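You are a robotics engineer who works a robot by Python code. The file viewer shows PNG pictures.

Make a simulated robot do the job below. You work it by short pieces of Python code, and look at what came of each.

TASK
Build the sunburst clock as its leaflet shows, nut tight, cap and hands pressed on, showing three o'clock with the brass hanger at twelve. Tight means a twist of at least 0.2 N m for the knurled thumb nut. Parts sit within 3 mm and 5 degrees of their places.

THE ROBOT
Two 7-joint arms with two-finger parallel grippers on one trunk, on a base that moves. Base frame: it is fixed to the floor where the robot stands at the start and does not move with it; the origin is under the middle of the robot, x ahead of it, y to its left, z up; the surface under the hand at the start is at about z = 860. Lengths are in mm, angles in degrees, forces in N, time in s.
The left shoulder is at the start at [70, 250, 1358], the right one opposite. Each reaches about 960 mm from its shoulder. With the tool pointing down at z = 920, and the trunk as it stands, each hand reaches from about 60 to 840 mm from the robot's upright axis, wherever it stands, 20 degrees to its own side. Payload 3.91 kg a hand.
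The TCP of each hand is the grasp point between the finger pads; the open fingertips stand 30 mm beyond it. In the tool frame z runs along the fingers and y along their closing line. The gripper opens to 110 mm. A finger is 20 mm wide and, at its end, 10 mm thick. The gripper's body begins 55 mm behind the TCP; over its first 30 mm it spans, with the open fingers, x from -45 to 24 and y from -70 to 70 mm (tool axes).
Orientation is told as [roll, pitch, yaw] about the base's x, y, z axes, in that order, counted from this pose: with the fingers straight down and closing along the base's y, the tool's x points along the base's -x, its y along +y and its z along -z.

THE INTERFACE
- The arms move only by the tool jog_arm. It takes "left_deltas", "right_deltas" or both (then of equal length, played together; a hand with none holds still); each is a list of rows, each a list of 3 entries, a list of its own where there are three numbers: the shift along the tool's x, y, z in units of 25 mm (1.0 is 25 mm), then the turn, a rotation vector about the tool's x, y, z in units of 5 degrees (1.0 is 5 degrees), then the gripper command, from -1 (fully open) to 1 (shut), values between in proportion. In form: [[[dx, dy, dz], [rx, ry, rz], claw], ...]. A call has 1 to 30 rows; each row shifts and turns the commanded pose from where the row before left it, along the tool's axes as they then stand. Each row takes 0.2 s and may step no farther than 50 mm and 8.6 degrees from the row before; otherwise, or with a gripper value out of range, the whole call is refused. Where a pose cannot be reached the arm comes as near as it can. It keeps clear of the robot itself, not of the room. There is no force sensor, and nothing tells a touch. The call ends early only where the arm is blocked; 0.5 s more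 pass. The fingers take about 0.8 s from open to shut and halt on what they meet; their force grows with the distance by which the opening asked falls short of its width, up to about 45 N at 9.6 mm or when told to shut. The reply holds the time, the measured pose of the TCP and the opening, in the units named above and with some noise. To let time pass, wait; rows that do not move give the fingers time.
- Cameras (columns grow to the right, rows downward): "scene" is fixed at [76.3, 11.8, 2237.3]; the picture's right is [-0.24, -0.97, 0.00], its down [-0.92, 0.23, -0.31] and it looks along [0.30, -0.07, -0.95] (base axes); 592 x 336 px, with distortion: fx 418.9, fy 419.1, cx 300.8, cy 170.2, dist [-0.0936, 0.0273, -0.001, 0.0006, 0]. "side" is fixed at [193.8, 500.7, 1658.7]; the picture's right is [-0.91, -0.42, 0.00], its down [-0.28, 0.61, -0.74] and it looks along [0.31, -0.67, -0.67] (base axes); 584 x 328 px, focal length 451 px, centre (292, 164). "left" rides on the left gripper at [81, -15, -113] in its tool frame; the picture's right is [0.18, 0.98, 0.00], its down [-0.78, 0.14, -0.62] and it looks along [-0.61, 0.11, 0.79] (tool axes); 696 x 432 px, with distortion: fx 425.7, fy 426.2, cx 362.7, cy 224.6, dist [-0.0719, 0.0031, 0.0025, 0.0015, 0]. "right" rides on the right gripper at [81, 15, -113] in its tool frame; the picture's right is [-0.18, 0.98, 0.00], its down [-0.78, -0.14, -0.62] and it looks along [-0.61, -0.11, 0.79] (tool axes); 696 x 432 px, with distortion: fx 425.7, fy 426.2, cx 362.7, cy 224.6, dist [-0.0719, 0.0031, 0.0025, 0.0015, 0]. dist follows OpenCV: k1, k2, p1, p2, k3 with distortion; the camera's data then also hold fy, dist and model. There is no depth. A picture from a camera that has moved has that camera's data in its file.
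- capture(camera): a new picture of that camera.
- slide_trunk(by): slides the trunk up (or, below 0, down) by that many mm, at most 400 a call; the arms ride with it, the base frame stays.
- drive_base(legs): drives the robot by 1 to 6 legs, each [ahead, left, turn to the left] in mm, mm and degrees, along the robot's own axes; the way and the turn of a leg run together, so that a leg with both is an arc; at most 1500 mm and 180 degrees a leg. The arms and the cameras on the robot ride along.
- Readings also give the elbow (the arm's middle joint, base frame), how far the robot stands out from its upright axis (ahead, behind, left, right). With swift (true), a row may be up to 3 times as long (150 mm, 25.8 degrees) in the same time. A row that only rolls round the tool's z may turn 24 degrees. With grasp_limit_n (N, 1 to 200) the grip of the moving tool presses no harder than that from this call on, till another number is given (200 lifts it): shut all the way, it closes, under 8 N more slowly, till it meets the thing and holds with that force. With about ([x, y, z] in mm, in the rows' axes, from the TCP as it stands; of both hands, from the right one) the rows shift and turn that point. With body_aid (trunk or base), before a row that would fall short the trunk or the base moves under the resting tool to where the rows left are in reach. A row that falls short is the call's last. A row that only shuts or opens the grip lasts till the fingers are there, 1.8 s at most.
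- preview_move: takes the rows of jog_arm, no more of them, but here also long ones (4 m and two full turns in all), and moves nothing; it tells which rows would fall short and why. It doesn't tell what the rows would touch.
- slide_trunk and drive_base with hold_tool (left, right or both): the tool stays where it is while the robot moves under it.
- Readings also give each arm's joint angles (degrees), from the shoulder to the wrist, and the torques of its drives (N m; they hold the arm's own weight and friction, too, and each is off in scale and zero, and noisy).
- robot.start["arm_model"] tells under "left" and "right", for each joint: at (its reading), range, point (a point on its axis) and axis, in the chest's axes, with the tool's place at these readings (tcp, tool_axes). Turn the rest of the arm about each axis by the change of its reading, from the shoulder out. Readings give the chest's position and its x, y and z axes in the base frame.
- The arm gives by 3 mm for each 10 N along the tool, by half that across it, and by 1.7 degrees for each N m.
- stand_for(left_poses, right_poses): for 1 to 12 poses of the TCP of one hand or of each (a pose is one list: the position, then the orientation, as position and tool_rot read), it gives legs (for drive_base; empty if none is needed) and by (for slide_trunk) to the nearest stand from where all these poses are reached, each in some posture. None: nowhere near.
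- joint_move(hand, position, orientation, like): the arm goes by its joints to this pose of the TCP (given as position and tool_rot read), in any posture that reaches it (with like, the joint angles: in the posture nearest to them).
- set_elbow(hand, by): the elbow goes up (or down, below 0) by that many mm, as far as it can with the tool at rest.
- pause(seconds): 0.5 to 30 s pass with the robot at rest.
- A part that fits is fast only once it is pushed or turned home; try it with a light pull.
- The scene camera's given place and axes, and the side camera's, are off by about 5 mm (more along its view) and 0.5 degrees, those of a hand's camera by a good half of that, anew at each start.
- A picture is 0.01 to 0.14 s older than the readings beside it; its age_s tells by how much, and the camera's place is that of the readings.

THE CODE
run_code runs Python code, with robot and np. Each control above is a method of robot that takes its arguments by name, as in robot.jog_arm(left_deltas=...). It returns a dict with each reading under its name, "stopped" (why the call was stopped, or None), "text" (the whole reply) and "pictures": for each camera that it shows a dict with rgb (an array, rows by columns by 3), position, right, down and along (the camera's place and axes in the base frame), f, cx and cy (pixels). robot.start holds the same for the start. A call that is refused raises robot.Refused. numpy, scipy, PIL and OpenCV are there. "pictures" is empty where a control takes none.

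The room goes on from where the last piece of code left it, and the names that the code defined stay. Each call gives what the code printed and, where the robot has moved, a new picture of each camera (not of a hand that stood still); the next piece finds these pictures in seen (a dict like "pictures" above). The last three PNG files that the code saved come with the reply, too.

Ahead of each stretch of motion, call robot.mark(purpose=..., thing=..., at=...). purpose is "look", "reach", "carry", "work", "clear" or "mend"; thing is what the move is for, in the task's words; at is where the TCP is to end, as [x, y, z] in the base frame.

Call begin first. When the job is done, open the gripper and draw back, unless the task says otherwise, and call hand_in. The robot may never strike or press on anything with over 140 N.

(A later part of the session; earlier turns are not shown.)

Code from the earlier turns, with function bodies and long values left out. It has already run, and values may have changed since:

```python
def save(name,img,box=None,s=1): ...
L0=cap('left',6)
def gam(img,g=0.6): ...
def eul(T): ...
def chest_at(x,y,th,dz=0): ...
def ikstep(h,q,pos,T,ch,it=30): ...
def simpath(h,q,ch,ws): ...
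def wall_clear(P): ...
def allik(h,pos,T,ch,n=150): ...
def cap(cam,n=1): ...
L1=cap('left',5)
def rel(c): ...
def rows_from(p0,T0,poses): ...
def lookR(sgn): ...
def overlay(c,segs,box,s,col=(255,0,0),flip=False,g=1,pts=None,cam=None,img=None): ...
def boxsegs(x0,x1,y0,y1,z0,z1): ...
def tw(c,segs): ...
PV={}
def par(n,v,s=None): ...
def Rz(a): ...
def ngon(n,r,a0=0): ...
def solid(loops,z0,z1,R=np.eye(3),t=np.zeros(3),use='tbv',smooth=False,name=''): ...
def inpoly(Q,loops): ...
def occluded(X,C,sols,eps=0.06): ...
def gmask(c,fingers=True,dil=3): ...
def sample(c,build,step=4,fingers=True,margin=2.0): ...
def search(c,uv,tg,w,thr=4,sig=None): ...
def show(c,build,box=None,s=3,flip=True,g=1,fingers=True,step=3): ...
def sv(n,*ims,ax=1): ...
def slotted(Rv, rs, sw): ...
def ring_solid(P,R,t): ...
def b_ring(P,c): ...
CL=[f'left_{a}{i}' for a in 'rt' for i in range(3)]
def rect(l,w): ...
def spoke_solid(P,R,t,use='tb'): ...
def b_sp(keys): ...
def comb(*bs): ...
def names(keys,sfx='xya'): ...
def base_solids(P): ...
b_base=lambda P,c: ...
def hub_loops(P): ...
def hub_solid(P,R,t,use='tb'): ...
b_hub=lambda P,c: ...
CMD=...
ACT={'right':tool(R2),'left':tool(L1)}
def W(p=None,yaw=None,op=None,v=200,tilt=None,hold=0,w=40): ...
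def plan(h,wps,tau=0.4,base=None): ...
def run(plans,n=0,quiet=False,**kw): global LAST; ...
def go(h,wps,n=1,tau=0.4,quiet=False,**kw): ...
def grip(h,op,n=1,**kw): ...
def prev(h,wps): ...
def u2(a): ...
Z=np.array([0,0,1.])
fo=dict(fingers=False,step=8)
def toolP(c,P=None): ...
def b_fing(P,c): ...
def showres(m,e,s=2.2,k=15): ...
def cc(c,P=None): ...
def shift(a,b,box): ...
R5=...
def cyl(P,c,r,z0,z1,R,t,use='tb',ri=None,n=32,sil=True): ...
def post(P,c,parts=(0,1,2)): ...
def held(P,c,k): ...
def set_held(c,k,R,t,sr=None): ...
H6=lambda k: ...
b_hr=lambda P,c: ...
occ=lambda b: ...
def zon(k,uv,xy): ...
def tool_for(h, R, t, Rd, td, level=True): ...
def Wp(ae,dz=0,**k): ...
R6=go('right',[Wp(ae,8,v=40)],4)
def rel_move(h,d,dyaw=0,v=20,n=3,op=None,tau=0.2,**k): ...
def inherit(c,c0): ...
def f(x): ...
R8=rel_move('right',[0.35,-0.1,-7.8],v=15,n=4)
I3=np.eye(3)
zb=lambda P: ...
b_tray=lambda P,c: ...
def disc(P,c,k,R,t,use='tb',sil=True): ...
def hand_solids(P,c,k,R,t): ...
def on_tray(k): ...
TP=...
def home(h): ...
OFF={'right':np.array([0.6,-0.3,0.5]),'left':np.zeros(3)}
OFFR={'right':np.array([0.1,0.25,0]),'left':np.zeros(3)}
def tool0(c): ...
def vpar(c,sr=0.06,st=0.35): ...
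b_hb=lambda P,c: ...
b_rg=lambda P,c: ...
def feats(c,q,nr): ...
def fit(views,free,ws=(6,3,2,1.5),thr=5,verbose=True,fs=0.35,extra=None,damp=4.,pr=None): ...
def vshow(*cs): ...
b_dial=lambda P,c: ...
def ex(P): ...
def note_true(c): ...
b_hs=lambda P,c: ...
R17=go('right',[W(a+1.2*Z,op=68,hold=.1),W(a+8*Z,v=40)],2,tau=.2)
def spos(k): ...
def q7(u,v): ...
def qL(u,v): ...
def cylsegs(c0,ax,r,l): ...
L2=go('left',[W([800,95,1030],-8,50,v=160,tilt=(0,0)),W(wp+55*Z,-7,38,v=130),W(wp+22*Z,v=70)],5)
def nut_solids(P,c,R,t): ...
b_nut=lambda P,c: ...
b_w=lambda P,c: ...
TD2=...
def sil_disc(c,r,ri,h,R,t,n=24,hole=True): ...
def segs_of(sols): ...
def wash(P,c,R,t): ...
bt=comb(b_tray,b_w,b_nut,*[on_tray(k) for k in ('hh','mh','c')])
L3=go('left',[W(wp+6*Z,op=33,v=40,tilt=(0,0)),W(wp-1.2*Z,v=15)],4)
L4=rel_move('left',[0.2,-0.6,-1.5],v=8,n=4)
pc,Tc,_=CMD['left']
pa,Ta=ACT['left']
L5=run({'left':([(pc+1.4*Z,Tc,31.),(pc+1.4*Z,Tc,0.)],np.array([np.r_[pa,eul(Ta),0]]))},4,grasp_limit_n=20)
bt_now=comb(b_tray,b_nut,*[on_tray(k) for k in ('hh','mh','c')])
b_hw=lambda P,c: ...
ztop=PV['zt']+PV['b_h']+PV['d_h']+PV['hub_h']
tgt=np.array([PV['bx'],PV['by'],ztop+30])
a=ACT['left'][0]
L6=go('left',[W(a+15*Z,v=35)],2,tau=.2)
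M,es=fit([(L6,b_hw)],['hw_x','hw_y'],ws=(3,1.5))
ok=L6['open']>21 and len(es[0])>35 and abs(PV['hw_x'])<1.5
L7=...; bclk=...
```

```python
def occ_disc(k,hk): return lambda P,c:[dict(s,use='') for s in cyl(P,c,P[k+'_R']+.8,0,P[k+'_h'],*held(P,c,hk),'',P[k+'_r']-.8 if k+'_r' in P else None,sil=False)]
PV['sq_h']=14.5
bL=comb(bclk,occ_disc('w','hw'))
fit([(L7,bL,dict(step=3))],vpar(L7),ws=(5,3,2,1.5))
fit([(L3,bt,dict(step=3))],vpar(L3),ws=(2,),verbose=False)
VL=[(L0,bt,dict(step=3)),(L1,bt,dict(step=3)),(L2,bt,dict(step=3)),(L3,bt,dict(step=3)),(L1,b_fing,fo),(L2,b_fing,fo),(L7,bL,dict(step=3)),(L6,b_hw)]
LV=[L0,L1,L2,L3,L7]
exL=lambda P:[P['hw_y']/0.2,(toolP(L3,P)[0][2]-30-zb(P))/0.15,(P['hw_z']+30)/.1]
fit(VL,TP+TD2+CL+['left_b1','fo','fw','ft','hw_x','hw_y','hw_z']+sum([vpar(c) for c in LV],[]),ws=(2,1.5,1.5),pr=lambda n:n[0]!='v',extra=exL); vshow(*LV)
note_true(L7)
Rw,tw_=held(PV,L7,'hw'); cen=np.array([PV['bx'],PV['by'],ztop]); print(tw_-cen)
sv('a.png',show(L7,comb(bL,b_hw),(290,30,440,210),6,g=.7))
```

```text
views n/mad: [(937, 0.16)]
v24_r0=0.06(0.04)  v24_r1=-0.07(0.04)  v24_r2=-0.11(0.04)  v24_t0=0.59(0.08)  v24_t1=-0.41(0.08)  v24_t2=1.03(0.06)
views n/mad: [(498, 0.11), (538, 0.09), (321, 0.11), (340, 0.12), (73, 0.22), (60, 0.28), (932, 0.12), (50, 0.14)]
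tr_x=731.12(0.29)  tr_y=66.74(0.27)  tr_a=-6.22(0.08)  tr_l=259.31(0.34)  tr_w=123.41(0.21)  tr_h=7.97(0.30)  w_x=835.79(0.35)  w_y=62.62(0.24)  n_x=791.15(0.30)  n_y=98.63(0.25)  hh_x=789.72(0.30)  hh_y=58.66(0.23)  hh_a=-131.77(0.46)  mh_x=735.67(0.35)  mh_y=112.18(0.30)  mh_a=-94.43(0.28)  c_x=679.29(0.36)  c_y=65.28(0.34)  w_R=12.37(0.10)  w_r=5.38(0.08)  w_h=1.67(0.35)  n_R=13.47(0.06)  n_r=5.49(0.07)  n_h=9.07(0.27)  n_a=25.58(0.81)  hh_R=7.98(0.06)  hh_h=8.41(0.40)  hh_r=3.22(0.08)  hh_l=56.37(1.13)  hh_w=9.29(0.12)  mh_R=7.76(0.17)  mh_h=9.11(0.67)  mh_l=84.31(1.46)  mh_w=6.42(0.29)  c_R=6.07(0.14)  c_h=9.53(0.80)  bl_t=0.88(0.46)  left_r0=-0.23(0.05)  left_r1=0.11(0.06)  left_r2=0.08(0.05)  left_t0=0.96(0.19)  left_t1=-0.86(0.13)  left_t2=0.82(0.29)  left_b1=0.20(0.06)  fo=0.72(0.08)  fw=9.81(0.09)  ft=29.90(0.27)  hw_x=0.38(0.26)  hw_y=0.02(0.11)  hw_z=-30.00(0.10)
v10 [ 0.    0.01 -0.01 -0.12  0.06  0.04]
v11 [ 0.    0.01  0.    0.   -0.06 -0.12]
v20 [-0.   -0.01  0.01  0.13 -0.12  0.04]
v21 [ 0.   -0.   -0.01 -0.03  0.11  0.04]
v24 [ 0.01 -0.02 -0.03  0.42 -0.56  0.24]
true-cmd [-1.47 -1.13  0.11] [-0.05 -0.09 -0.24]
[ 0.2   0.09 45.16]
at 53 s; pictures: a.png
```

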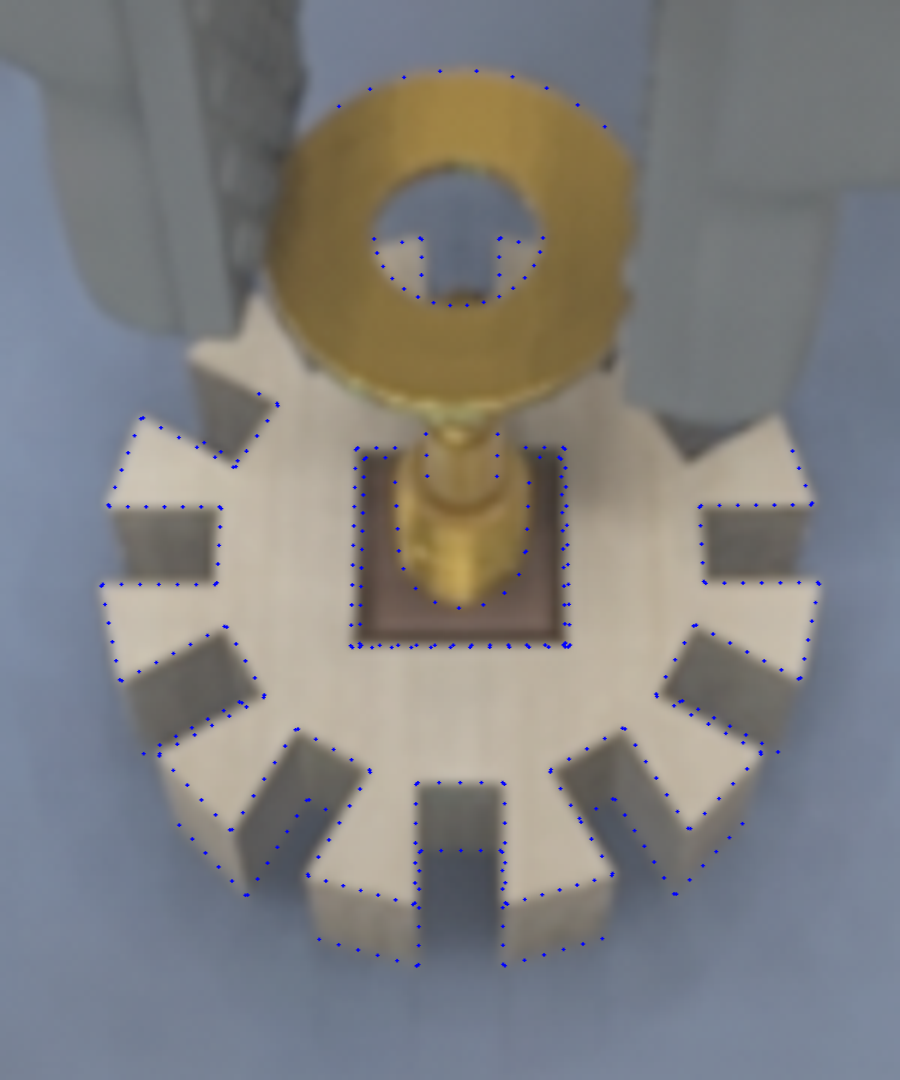

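```python
L8=rel_move('left',np.r_[(cen-tw_)[:2],15.5-(tw_-cen)[2]],v=45,n=4,tau=.4)
fit([(L8,bL,dict(step=3))],vpar(L8),ws=(4,2,1.5)); note_true(L8)
Rw,tw_=held(PV,L8,'hw'); print(tw_-cen)
def post(P,c,parts=(0,1,2)):
    t=np.array([P['bx'],P['by'],0]); z0=P['zt']+P['b_h']+P['d_h']+P['sq_h']; z1,z2,z3=P['z_th'],P['z_s1'],P['z_s2']
    L=[cyl(P,c,P['th_r'],z0,z1,I3,t,POSTUSE[0],n=16),cyl(P,c,P['s1_r'],z1,z2,I3,t,POSTUSE[1],n=12),cyl(P,c,P['s2_r'],z2,z3,I3,t,POSTUSE[2],n=8)]
    return sum([L[i] for i in parts],[])
POSTUSE=['tb','tb','t']
par('z_th',915.5);par('z_s1',925);par('z_s2',940.5)
for c in (R8,): fit([(c,comb(occ(b_hr),b_base,post))],vpar(c),ws=(3,2),verbose=False)
po=dict(step=2,margin=.7)
fit([(R5,comb(occ(b_base),post),po),(R6,comb(occ(b_base),post),po),(R8,comb(occ(b_base),post),po),(R17,comb(occ(b_hs),post),po)],['z_th','z_s1','z_s2','th_r','s1_r','s2_r'],ws=(3,2,1.5))
bclk=comb(b_hs,b_rg,b_dial,post); bL=comb(bclk,occ_disc('w','hw'))
sv('a.png',show(R8,post,(70,205,150,305),9,step=4),show(R17,post,(335,150,395,255),9,step=4)); sv('b.png',show(L8,comb(bL,b_hw),(290,70,440,230),6,g=.7))
```

```text
left t=54.3 rows=6 at [439.4   75.81 949.58] [  0.03  -0.19 -18.14] err [-0.22  1.6   0.58] [ 0.05 -0.02  0.04] open 22.6 
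   act-cmd [-1.69  0.47  0.69] q [54.8, 18.8, -90.8, 115.0, -125.7, 93.0, -77.4] elb [611.1, 405.9, 1132.4] tq [17.12, -3.23, 10.37, 1.67, -0.02, -0.11, 0.25]
views n/mad: [(923, 0.11)]
v25_r0=-0.01(0.03)  v25_r1=-0.00(0.04)  v25_r2=-0.04(0.03)  v25_t0=0.79(0.05)  v25_t1=-0.29(0.06)  v25_t2=0.81(0.04)
true-cmd [-0.9   0.18  1.5 ] [-0.   -0.12 -0.24]
[ 0.6   1.33 16.89]
views n/mad: [(109, 0.19), (118, 0.23), (127, 0.31), (105, 0.55)]
z_th=915.42(0.13)  z_s1=925.56(0.17)  z_s2=940.55(0.14)  th_r=4.69(0.04)  s1_r=2.59(0.05)  s2_r=1.55(0.03)
at 54 s; pictures: scene, left, side, a.png, b.png
```

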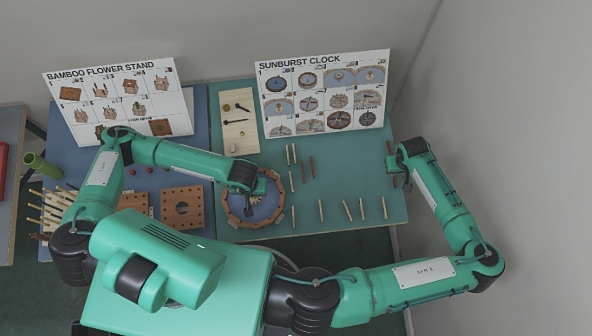

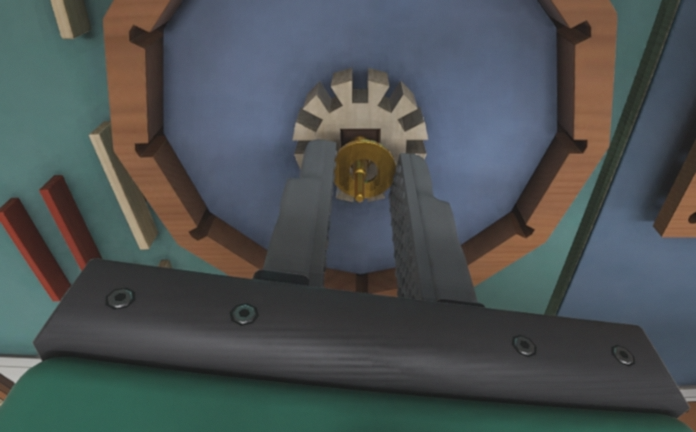

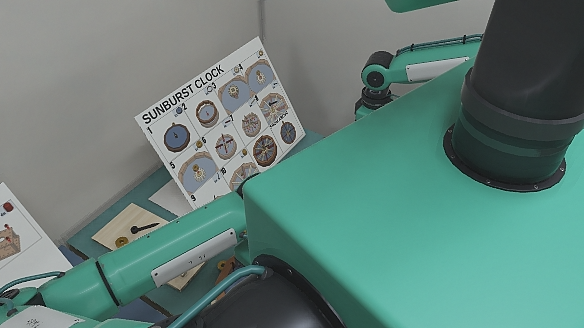

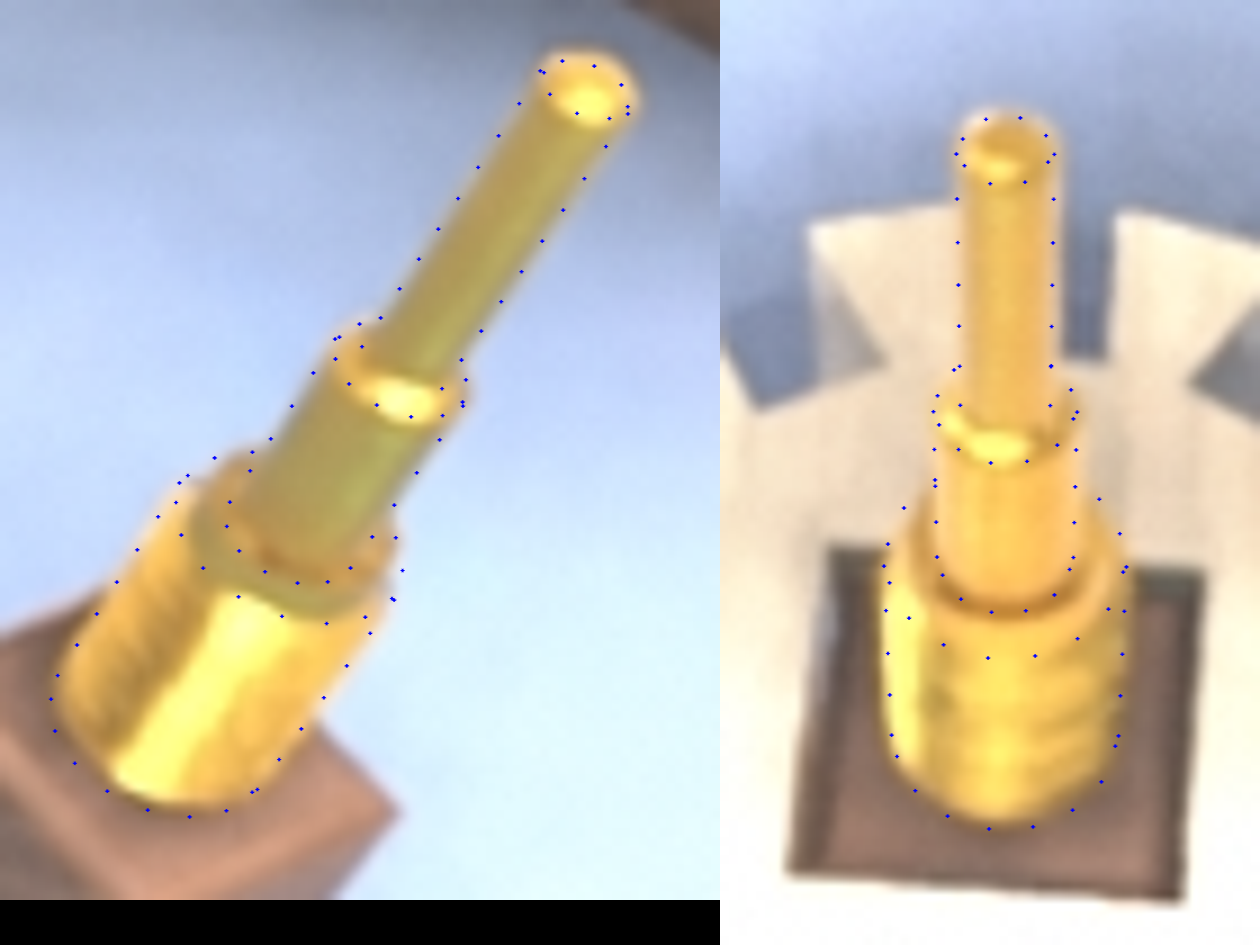

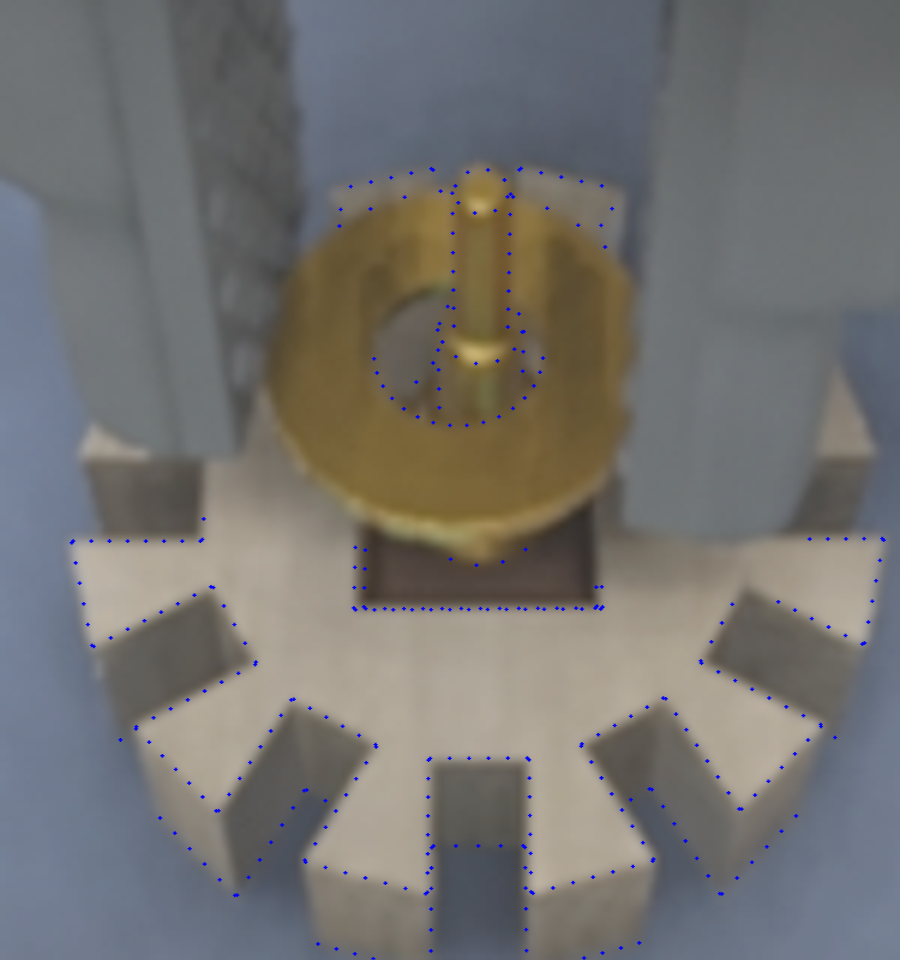

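```python
a=ACT['left'][0]; d=cen-tw_
L9=go('left',[W(a+np.r_[d[:2],-2.5],v=8),W(a+d-0.3*Z,v=25)],4,tau=.3)
fit([(L9,bL,dict(step=3))],vpar(L9),ws=(4,2,1.5)); note_true(L9)
fit([(L9,b_hw)],['hw_x','hw_y'],ws=(3,1.5))
Rw,tw_=held(PV,L9,'hw'); print(tw_-cen)
sv('b.png',show(L9,comb(bL,b_hw),(290,80,440,250),6,g=.7))
```

```text
left t=56.0 rows=7 at [438.94  75.15 932.63] [ -0.08  -0.28 -18.15] err [-0.65  0.96 -0.57] [-0.11 -0.09  0.03] open 22.6 
   act-cmd [-1.55  1.14  0.93] q [53.8, 18.7, -92.0, 113.5, -127.3, 91.3, -77.9] elb [607.1, 405.3, 1128.3] tq [15.68, -1.67, 9.5, 2.2, 0.44, 0.21, 0.21]
views n/mad: [(916, 0.12)]
v26_r0=-0.01(0.03)  v26_r1=0.02(0.04)  v26_r2=-0.02(0.03)  v26_t0=0.64(0.04)  v26_t1=-0.74(0.04)  v26_t2=1.01(0.03)
true-cmd [-0.91  0.4   1.94] [-0.12 -0.18 -0.22]
views n/mad: [(40, 0.27)]
hw_x=-0.02(0.13)  hw_y=0.03(0.16)
[-0.37  0.29  0.14]
at 56 s; pictures: scene, left, side, b.png
```

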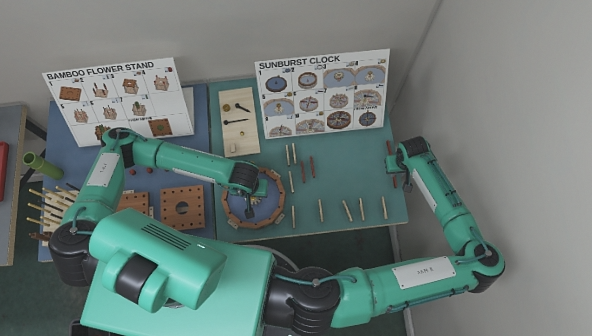

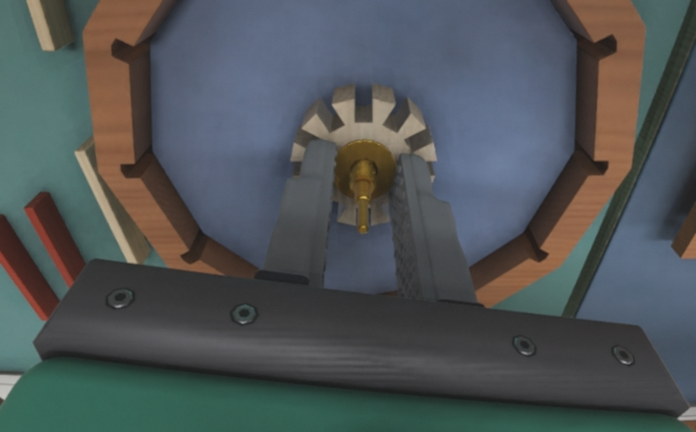

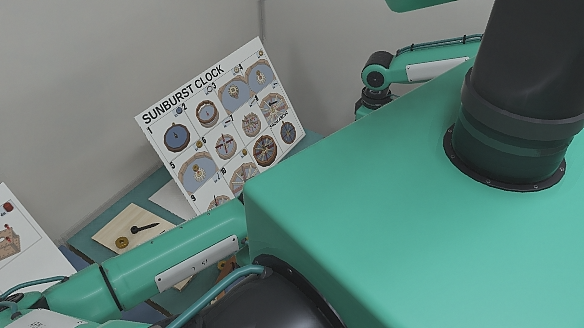

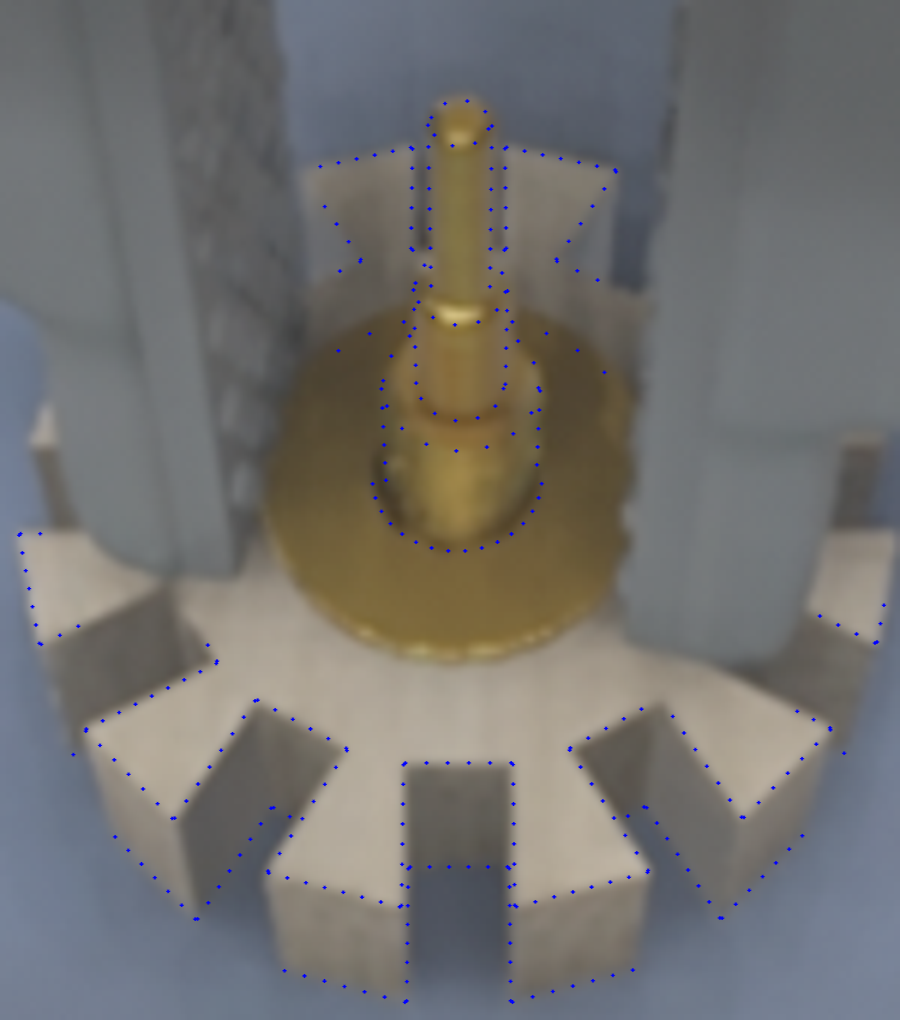

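```python
OFF['left']=np.array([-1.0,0.3,1.2]); OFFR['left']=np.array([-0.05,-0.12,-.22]); home('left'); a=ACT['left'][0]
robot.mark(purpose='clear',thing='washer',at=(a+10*Z).tolist())
L10=go('left',[W(a+1.0*Z,op=33,hold=.15),W(a+10*Z,v=40)],3,tau=.2)
npk=np.array([PV['n_x'],PV['n_y'],zb(PV)+31.2]); ny=PV['n_a']+15
robot.mark(purpose='reach',thing='thumb nut',at=npk.tolist())
home('left')
L11=go('left',[W([441,75,990],-15,v=130),W(npk+[-25,-2,70],ny,36,v=220,tilt=(0,0)),W(npk+35*Z,v=110),W(npk+13*Z,v=60)],4)
bt_now=comb(b_tray,b_nut,*[on_tray(k) for k in ('hh','mh','c')])
fit([(L11,bt_now,dict(step=3))],vpar(L11),ws=(5,3,2,1.5)); note_true(L11)
sv('a.png',show(L11,bt_now,(130,0,560,260),3.4,g=.7))
par('ws_x',tw_[0]);par('ws_y',tw_[1])
save('b.png',gam(L10['rgb'][::-1,::-1],.7),(250,190,420,370),5)
```

```text
left t=57.5 rows=5 at [439.15  74.66 942.21] [  0.14  -0.03 -18.16] err [-0.35  0.35 -0.69] [0.13 0.17 0.01] open 32.5 
   act-cmd [-1.35  0.65  0.51] q [54.5, 18.5, -91.5, 114.0, -126.2, 92.2, -77.6] elb [611.4, 403.6, 1134.6] tq [16.69, -3.19, 10.5, 1.51, 0.12, -0.09, 0.21]
left t=61.1 rows=16 at [790.67  98.06 912.89] [ 0.1   0.15 40.66] err [-0.49 -0.58  0.44] [0.1  0.15 0.08] open 35.4 
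   act-cmd [-1.49 -0.28  1.64] q [58.3, 23.6, -73.3, 68.3, -117.9, 82.0, -71.8] elb [631.9, 431.5, 1163.9] tq [24.55, 0.76, 10.73, 0.52, 0.03, -0.13, 0.22]
views n/mad: [(547, 0.27)]
v27_r0=0.02(0.05)  v27_r1=0.04(0.05)  v27_r2=-0.15(0.04)  v27_t0=0.12(0.05)  v27_t1=-0.39(0.07)  v27_t2=0.41(0.09)
true-cmd [-1.37 -0.67  2.05] [ 0.13  0.03 -0.29]
at 61 s; pictures: scene, left, side, a.png, b.png
```

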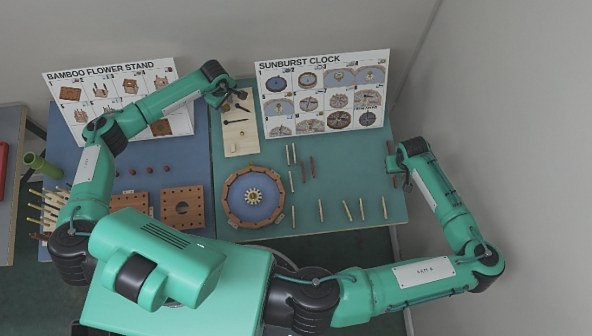

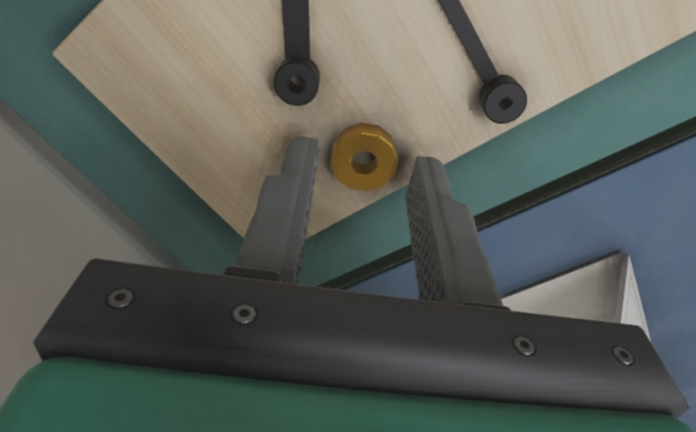

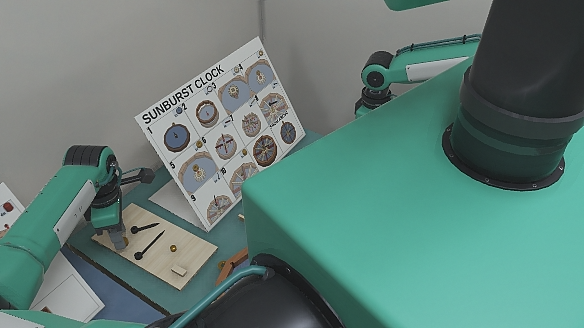

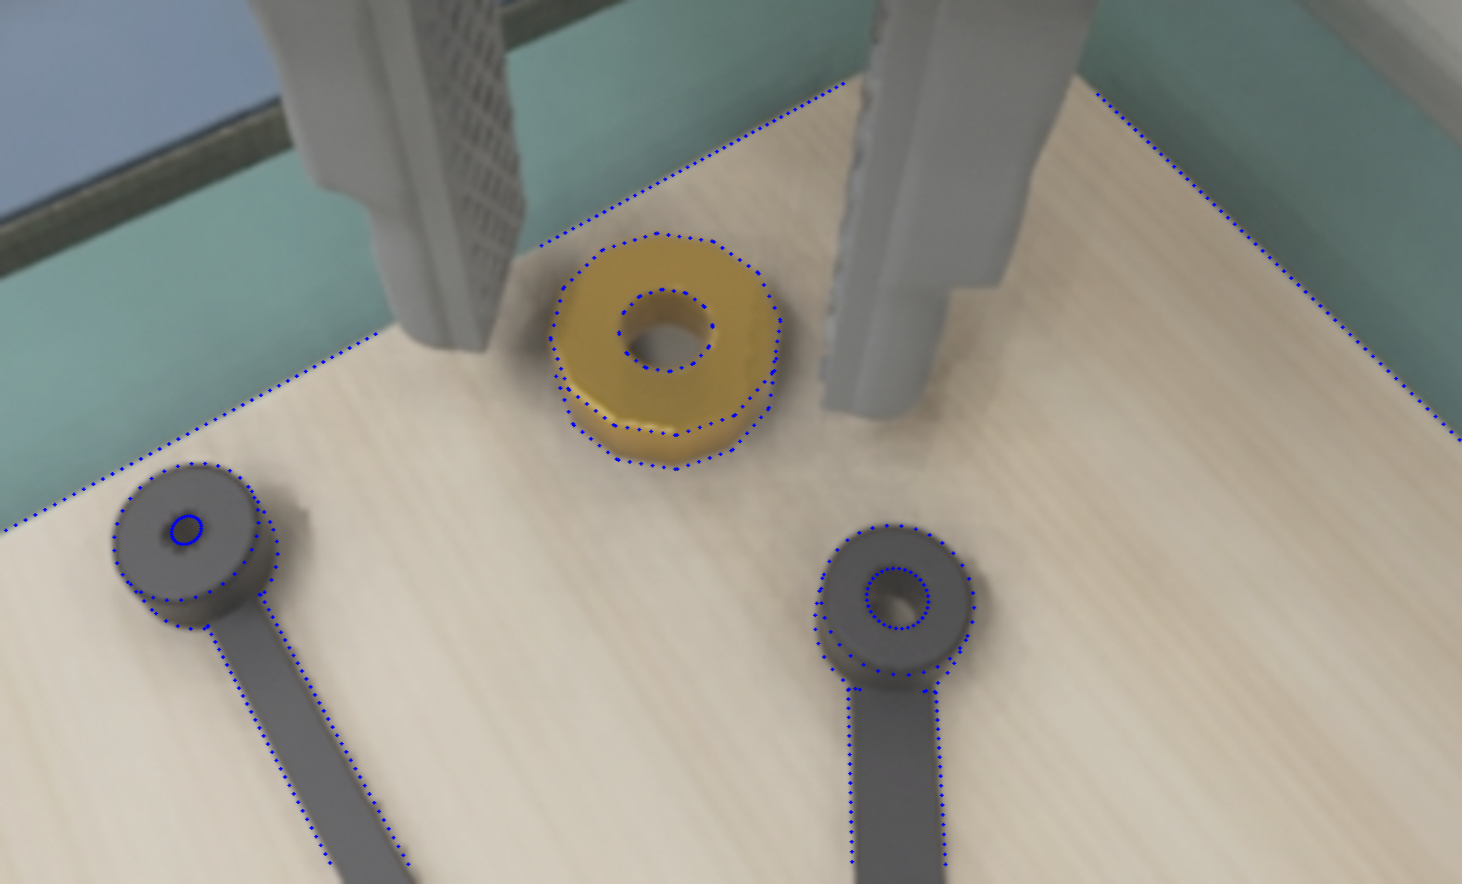

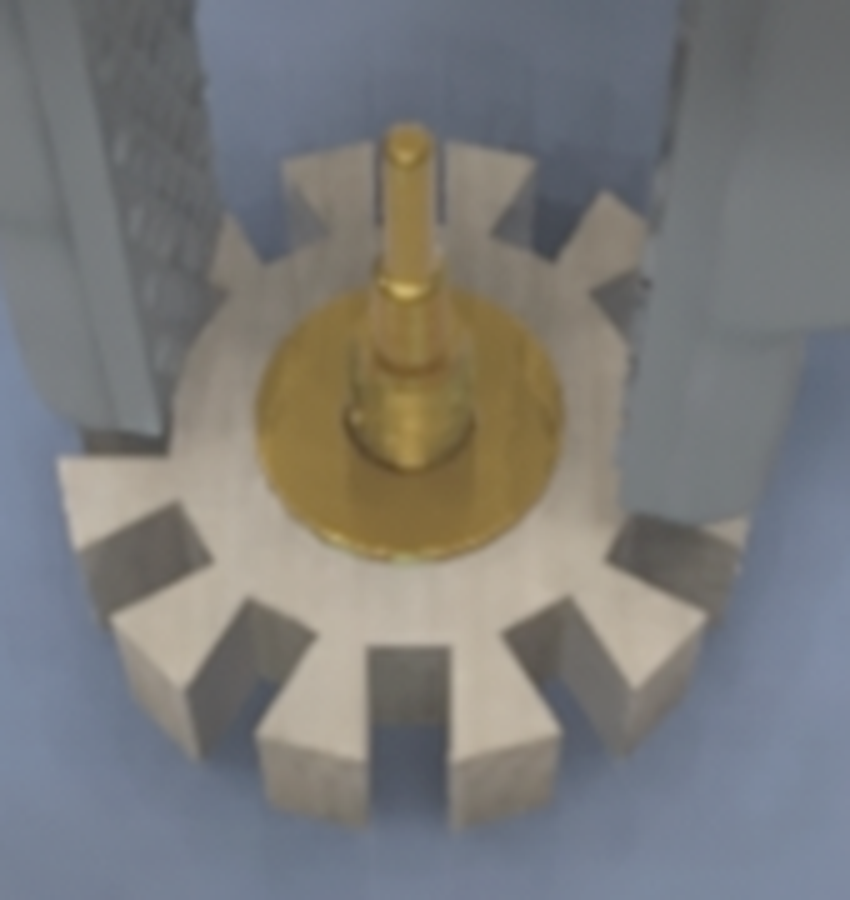

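```python
PV['bl_t']=1.5
VL=[(L0,bt,dict(step=3)),(L1,bt,dict(step=3)),(L2,bt,dict(step=3)),(L3,bt,dict(step=3)),(L1,b_fing,fo),(L2,b_fing,fo),(L7,bL,dict(step=3)),(L8,bL,dict(step=3)),(L6,b_hw),(L11,bt_now,dict(step=3))]
LV=[L0,L1,L2,L3,L7,L8,L11]
fit(VL,TP+TD2+['mh_r']+CL+['left_b1','fo','fw','ft','hw_x','hw_y','hw_z']+sum([vpar(c) for c in LV],[]),ws=(2,1.5,1.5),pr=lambda n:n[0]!='v',extra=exL); vshow(*LV)
ACT['left']=toolP(L11)
npk=np.array([PV['n_x'],PV['n_y'],zb(PV)+31.2]); ny=PV['n_a']+15
sv('a.png',overlay(L11,[],(260,40,330,115),9,g=.5,flip=True),overlay(L11,[],(465,55,540,130),9,g=.5,flip=True))
L12=go('left',[W(npk,ny,v=30,tilt=(0,0))],3,tau=.3)
fit([(L12,bt_now,dict(step=3))],vpar(L12),ws=(4,2,1.5),verbose=False); note_true(L12)
print(set_held(L12,'hn',Rz(PV['n_a']),[PV['n_x'],PV['n_y'],zb(PV)]))
```

```text
views n/mad: [(495, 0.12), (540, 0.12), (321, 0.12), (343, 0.14), (71, 0.39), (57, 0.32), (956, 0.12), (943, 0.11), (50, 0.13), (557, 0.13)]
tr_x=731.28(0.25)  tr_y=66.74(0.23)  tr_a=-6.12(0.06)  tr_l=259.37(0.30)  tr_w=123.42(0.20)  tr_h=7.88(0.26)  w_x=836.00(0.30)  w_y=62.75(0.20)  n_x=791.33(0.25)  n_y=98.88(0.21)  hh_x=789.84(0.26)  hh_y=58.82(0.20)  hh_a=-131.58(0.30)  mh_x=735.59(0.24)  mh_y=112.33(0.23)  mh_a=-94.27(0.15)  c_x=679.36(0.33)  c_y=65.30(0.31)  w_R=12.39(0.10)  w_r=5.39(0.08)  w_h=1.72(0.35)  n_R=13.50(0.05)  n_r=5.49(0.06)  n_h=9.06(0.22)  n_a=25.63(0.74)  hh_R=7.98(0.05)  hh_h=8.68(0.32)  hh_r=3.26(0.07)  hh_l=56.57(1.13)  hh_w=9.26(0.09)  mh_R=7.78(0.07)  mh_h=9.56(0.27)  mh_l=84.70(1.51)  mh_w=6.20(0.09)  c_R=6.06(0.15)  c_h=9.75(0.80)  bl_t=0.97(0.32)  mh_r=2.12(0.10)  left_r0=-0.23(0.04)  left_r1=0.15(0.04)  left_r2=0.11(0.04)  left_t0=0.73(0.17)  left_t1=-0.82(0.11)  left_t2=0.43(0.21)  left_b1=0.22(0.04)  fo=0.65(0.08)  fw=9.83(0.10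)  ft=29.90(0.29)  hw_x=0.68(0.24)  hw_y=0.04(0.11)  hw_z=-30.00(0.10)
v10 [ 0.    0.01  0.04 -0.13  0.08  0.05]
v11 [ 0.01  0.01  0.05  0.02  0.01 -0.1 ]
v20 [-0.01  0.    0.02  0.09  0.02 -0.06]
v21 [-0.    0.01  0.   -0.08  0.25 -0.07]
v24 [ 0.   -0.03 -0.01  0.31 -0.52 -0.06]
v25 [-0.02 -0.02 -0.02  0.66 -0.25  0.49]
v27 [-0.    0.04 -0.12  0.1  -0.37  0.18]
left t=62.1 rows=4 at [792.01  99.86 897.11] [ 0.1   0.13 40.59] err [ 0.68  0.98 -2.26] [ 0.1   0.13 -0.05] open 35.4 
   act-cmd [-0.71  0.34 -0.44] q [57.6, 23.2, -73.7, 66.6, -118.2, 80.4, -72.6] elb [631.8, 429.1, 1160.5] tq [24.61, 0.77, 10.64, 0.84, 0.11, -0.11, 0.23]
true-cmd [-0.67  0.05  0.45] [ 0.21  0.2  -0.38]
(array([ -0.92,  -0.11, -29.83]), array([ -0.06,  -0.18, -14.88]))
at 62 s; pictures: scene, left, side, a.png
```

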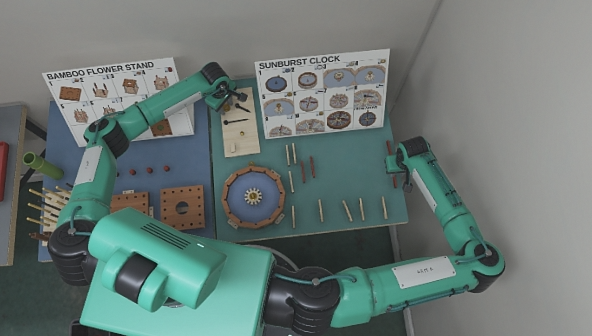

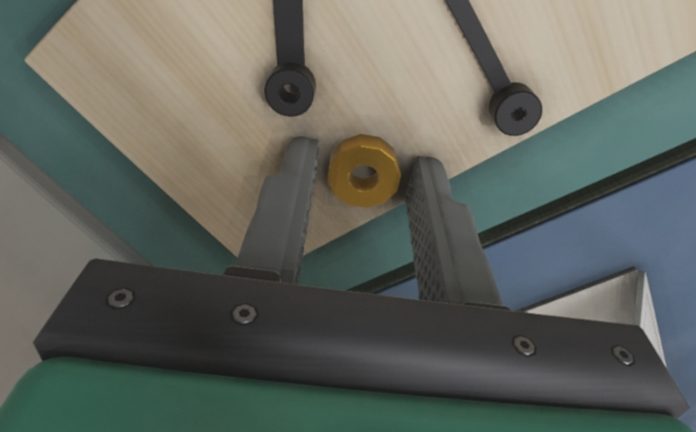

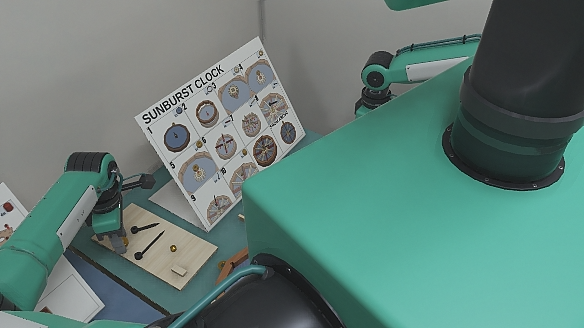

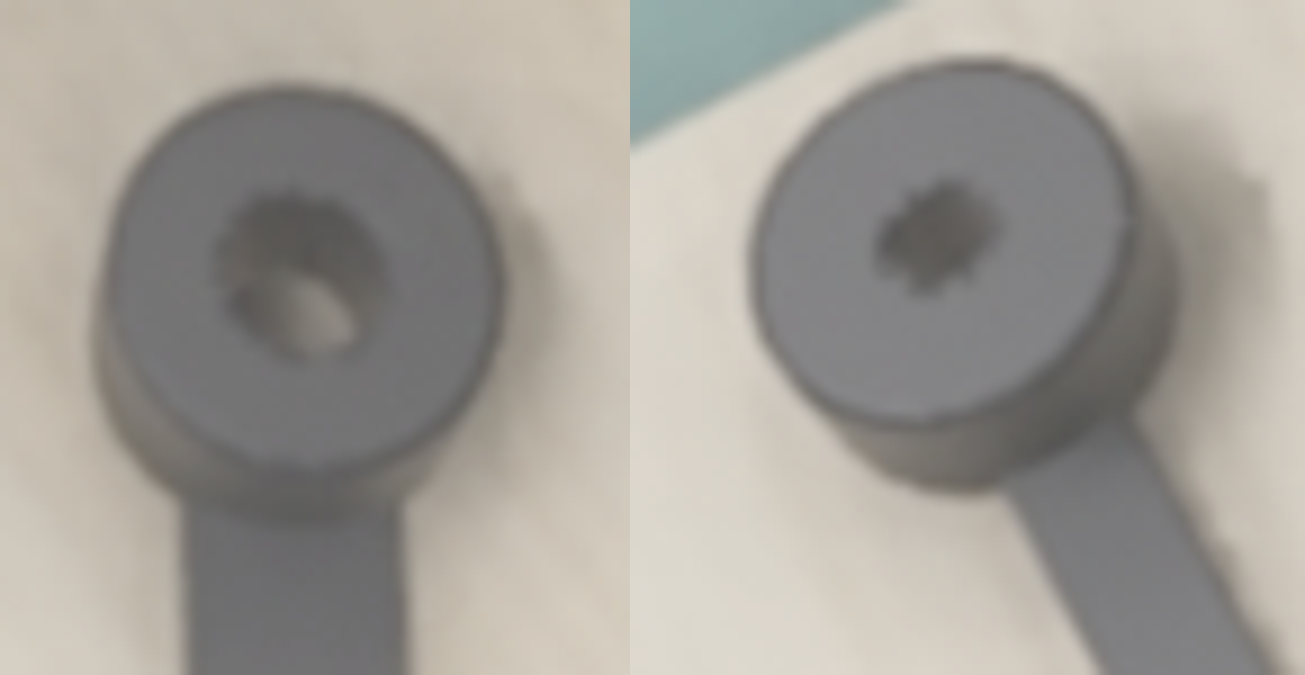

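```python
pc,Tc,_=CMD['left']; pa,Ta=ACT['left']; d=-0.8*u2(40.6)+0.9*Z
L13=run({'left':([(pc+d,Tc,33.),(pc+d,Tc,0.)],np.array([np.r_[pa+d,eul(Ta),0]]))},4,grasp_limit_n=25)
b_tr2=comb(b_tray,*[on_tray(k) for k in ('hh','mh','c')])
fit([(L13,b_tr2,dict(step=3))],vpar(L13),ws=(4,2,1.5),verbose=False); note_true(L13)
print(set_held(L13,'hn',Rz(PV['n_a']),[PV['n_x'],PV['n_y'],zb(PV)]))
b_hn=lambda P,c:nut_solids(P,c,*held(P,c,'hn'))
fit([(L13,b_hn,dict(step=3))],['hn_x','hn_y','hn_rz'],ws=(3,2,1.5))
a=ACT['left'][0]; nt=np.array([PV['bx'],PV['by'],0])
for yy in (200,215,225):
    print(yy,prev('left',[W(a+25*Z,v=70),W([720,95,990],70),W(nt+1000*Z,yy),W(nt+945*Z),W(nt+940*Z,yy-330)]))
sv('a.png',show(L13,b_hn,(290,110,440,230),8,g=.7))
```

```text
left t=63.5 rows=2 at [790.07  99.25 898.5 ] [ 0.12 -0.28 40.65] err [-1.38  0.2  -0.39] [ 0.02 -0.43  0.14] open 24.8 
   act-cmd [-2.04  0.25  0.05] q [57.7, 23.1, -73.9, 66.9, -118.5, 80.6, -72.1] elb [630.7, 432.1, 1161.9] tq [25.38, -0.1, 10.58, 0.72, 0.03, -0.01, 0.27]
true-cmd [-1.46 -0.24  0.6 ] [ 0.23 -0.2  -0.31]
(array([  0.46,  -0.42, -30.88]), array([ -0.18,   0.21, -14.95]))
views n/mad: [(71, 0.16)]
hn_x=0.06(0.07)  hn_y=0.12(0.11)  hn_rz=-14.68(1.86)
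200 every row is in reach
215 every row is in reach
225 every row is in reach
at 64 s; pictures: scene, left, side, a.png
```

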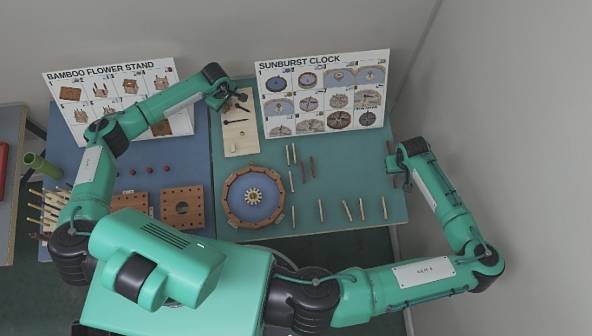

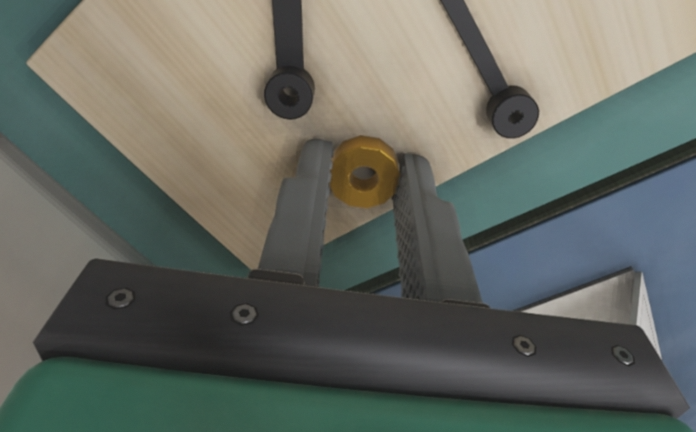

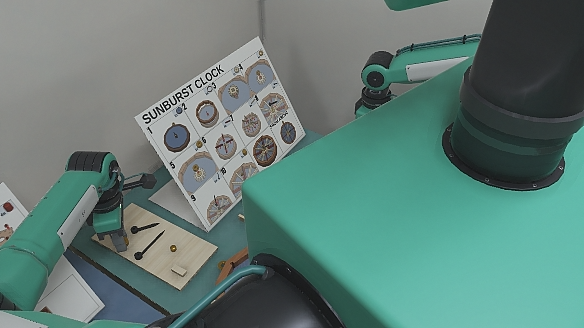

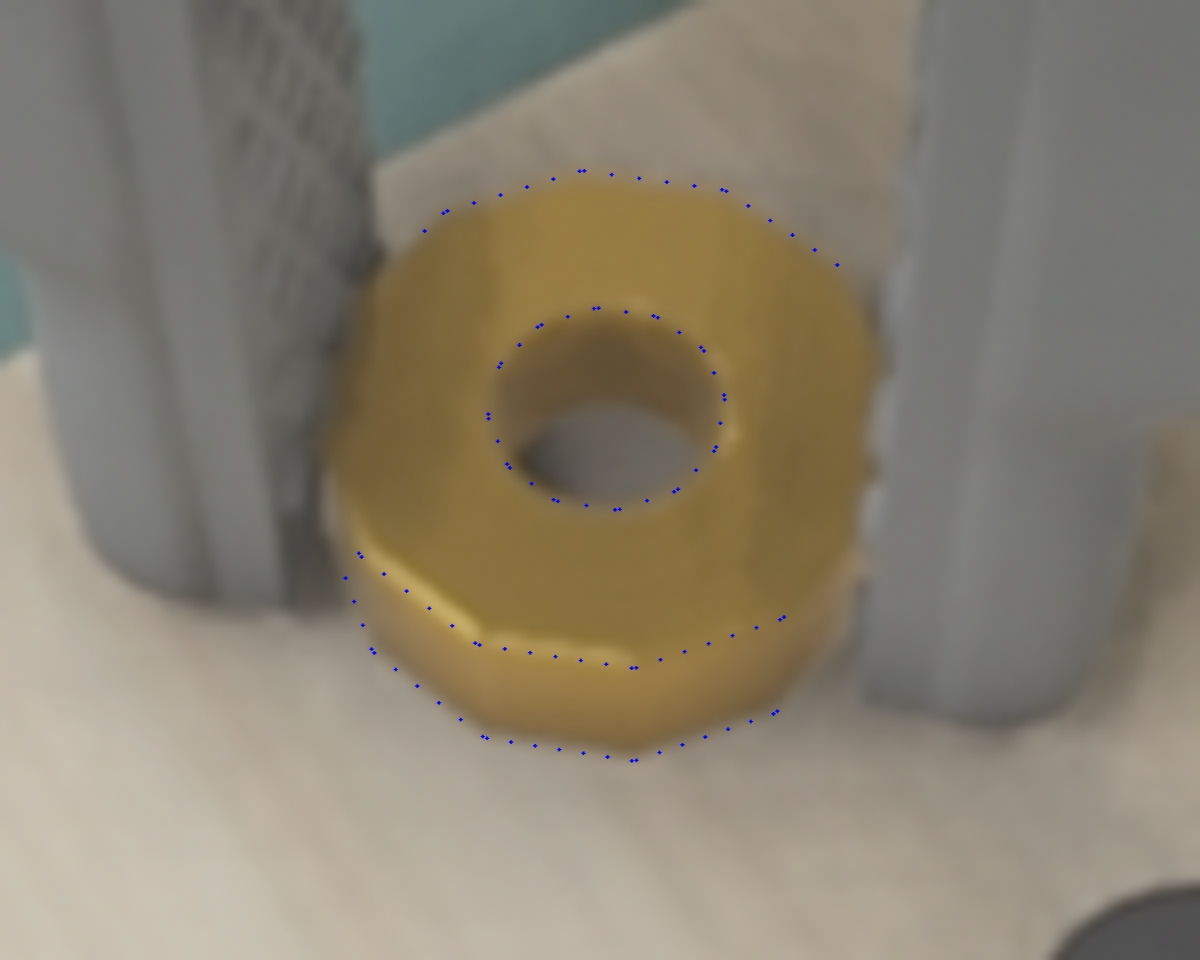

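```python
def ACTfrom(h,off,offr): OFF[h]=np.array(off,float); OFFR[h]=np.array(offr,float); home(h)
ACTfrom('left',[-1.2,-0.1,1.0],[0.05,-0.1,-.2])
a=ACT['left'][0]; hz=-PV['hn_z']
robot.mark(purpose='carry',thing='thumb nut',at=(nt+(915.4+hz)*Z).tolist())
L14=go('left',[W(a+25*Z,v=70),W([720,95,990],68,v=150),W(nt+[10,0,1002],205,v=150,w=41),W(nt+995*Z,215,v=60,tilt=(0,0)),W(nt+(920+hz)*Z,v=60)],4)
b_ws=lambda P,c:[dict(s,use='') for s in cyl(P,c,P['w_R']+.6,0,P['w_h'],I3,[P['ws_x'],P['ws_y'],ztop],'',sil=False)]
bLn=comb(bclk,b_ws,occ_disc('n','hn'))
fit([(L14,bLn,dict(step=3))],vpar(L14),ws=(5,3,2,1.5)); note_true(L14)
fit([(L14,b_hn,dict(step=3))],['hn_x','hn_y'],ws=(2,1.5))
Rn,tn=held(PV,L14,'hn'); print(tn-cen,tn[2])
sv('a.png',show(L14,comb(bLn,b_hn),g=.7))
```

```text
left t=69.8 rows=29 at [438.63  74.39 951.13] [ -0.19   0.12 215.03] err [-1.43  0.32  0.25] [-0.19  0.12  0.03] open 24.8 
   act-cmd [-2.63  0.22  1.25] q [46.5, 18.1, -82.4, 114.6, -130.9, 99.7, 150.4] elb [582.0, 414.4, 1093.0] tq [16.28, -3.38, 9.92, 2.82, 0.02, 0.01, 0.3]
views n/mad: [(880, 0.18)]
v30_r0=0.04(0.04)  v30_r1=-0.07(0.04)  v30_r2=-0.01(0.04)  v30_t0=1.55(0.06)  v30_t1=0.21(0.06)  v30_t2=0.11(0.05)
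true-cmd [-1.09  0.43  1.36] [-0.22  0.1  -0.18]
views n/mad: [(65, 0.1)]
hn_x=-0.08(0.08)  hn_y=0.08(0.10)
[ 0.26  0.65 16.86] 920.3636426177388
at 70 s; pictures: scene, left, side, a.png
```

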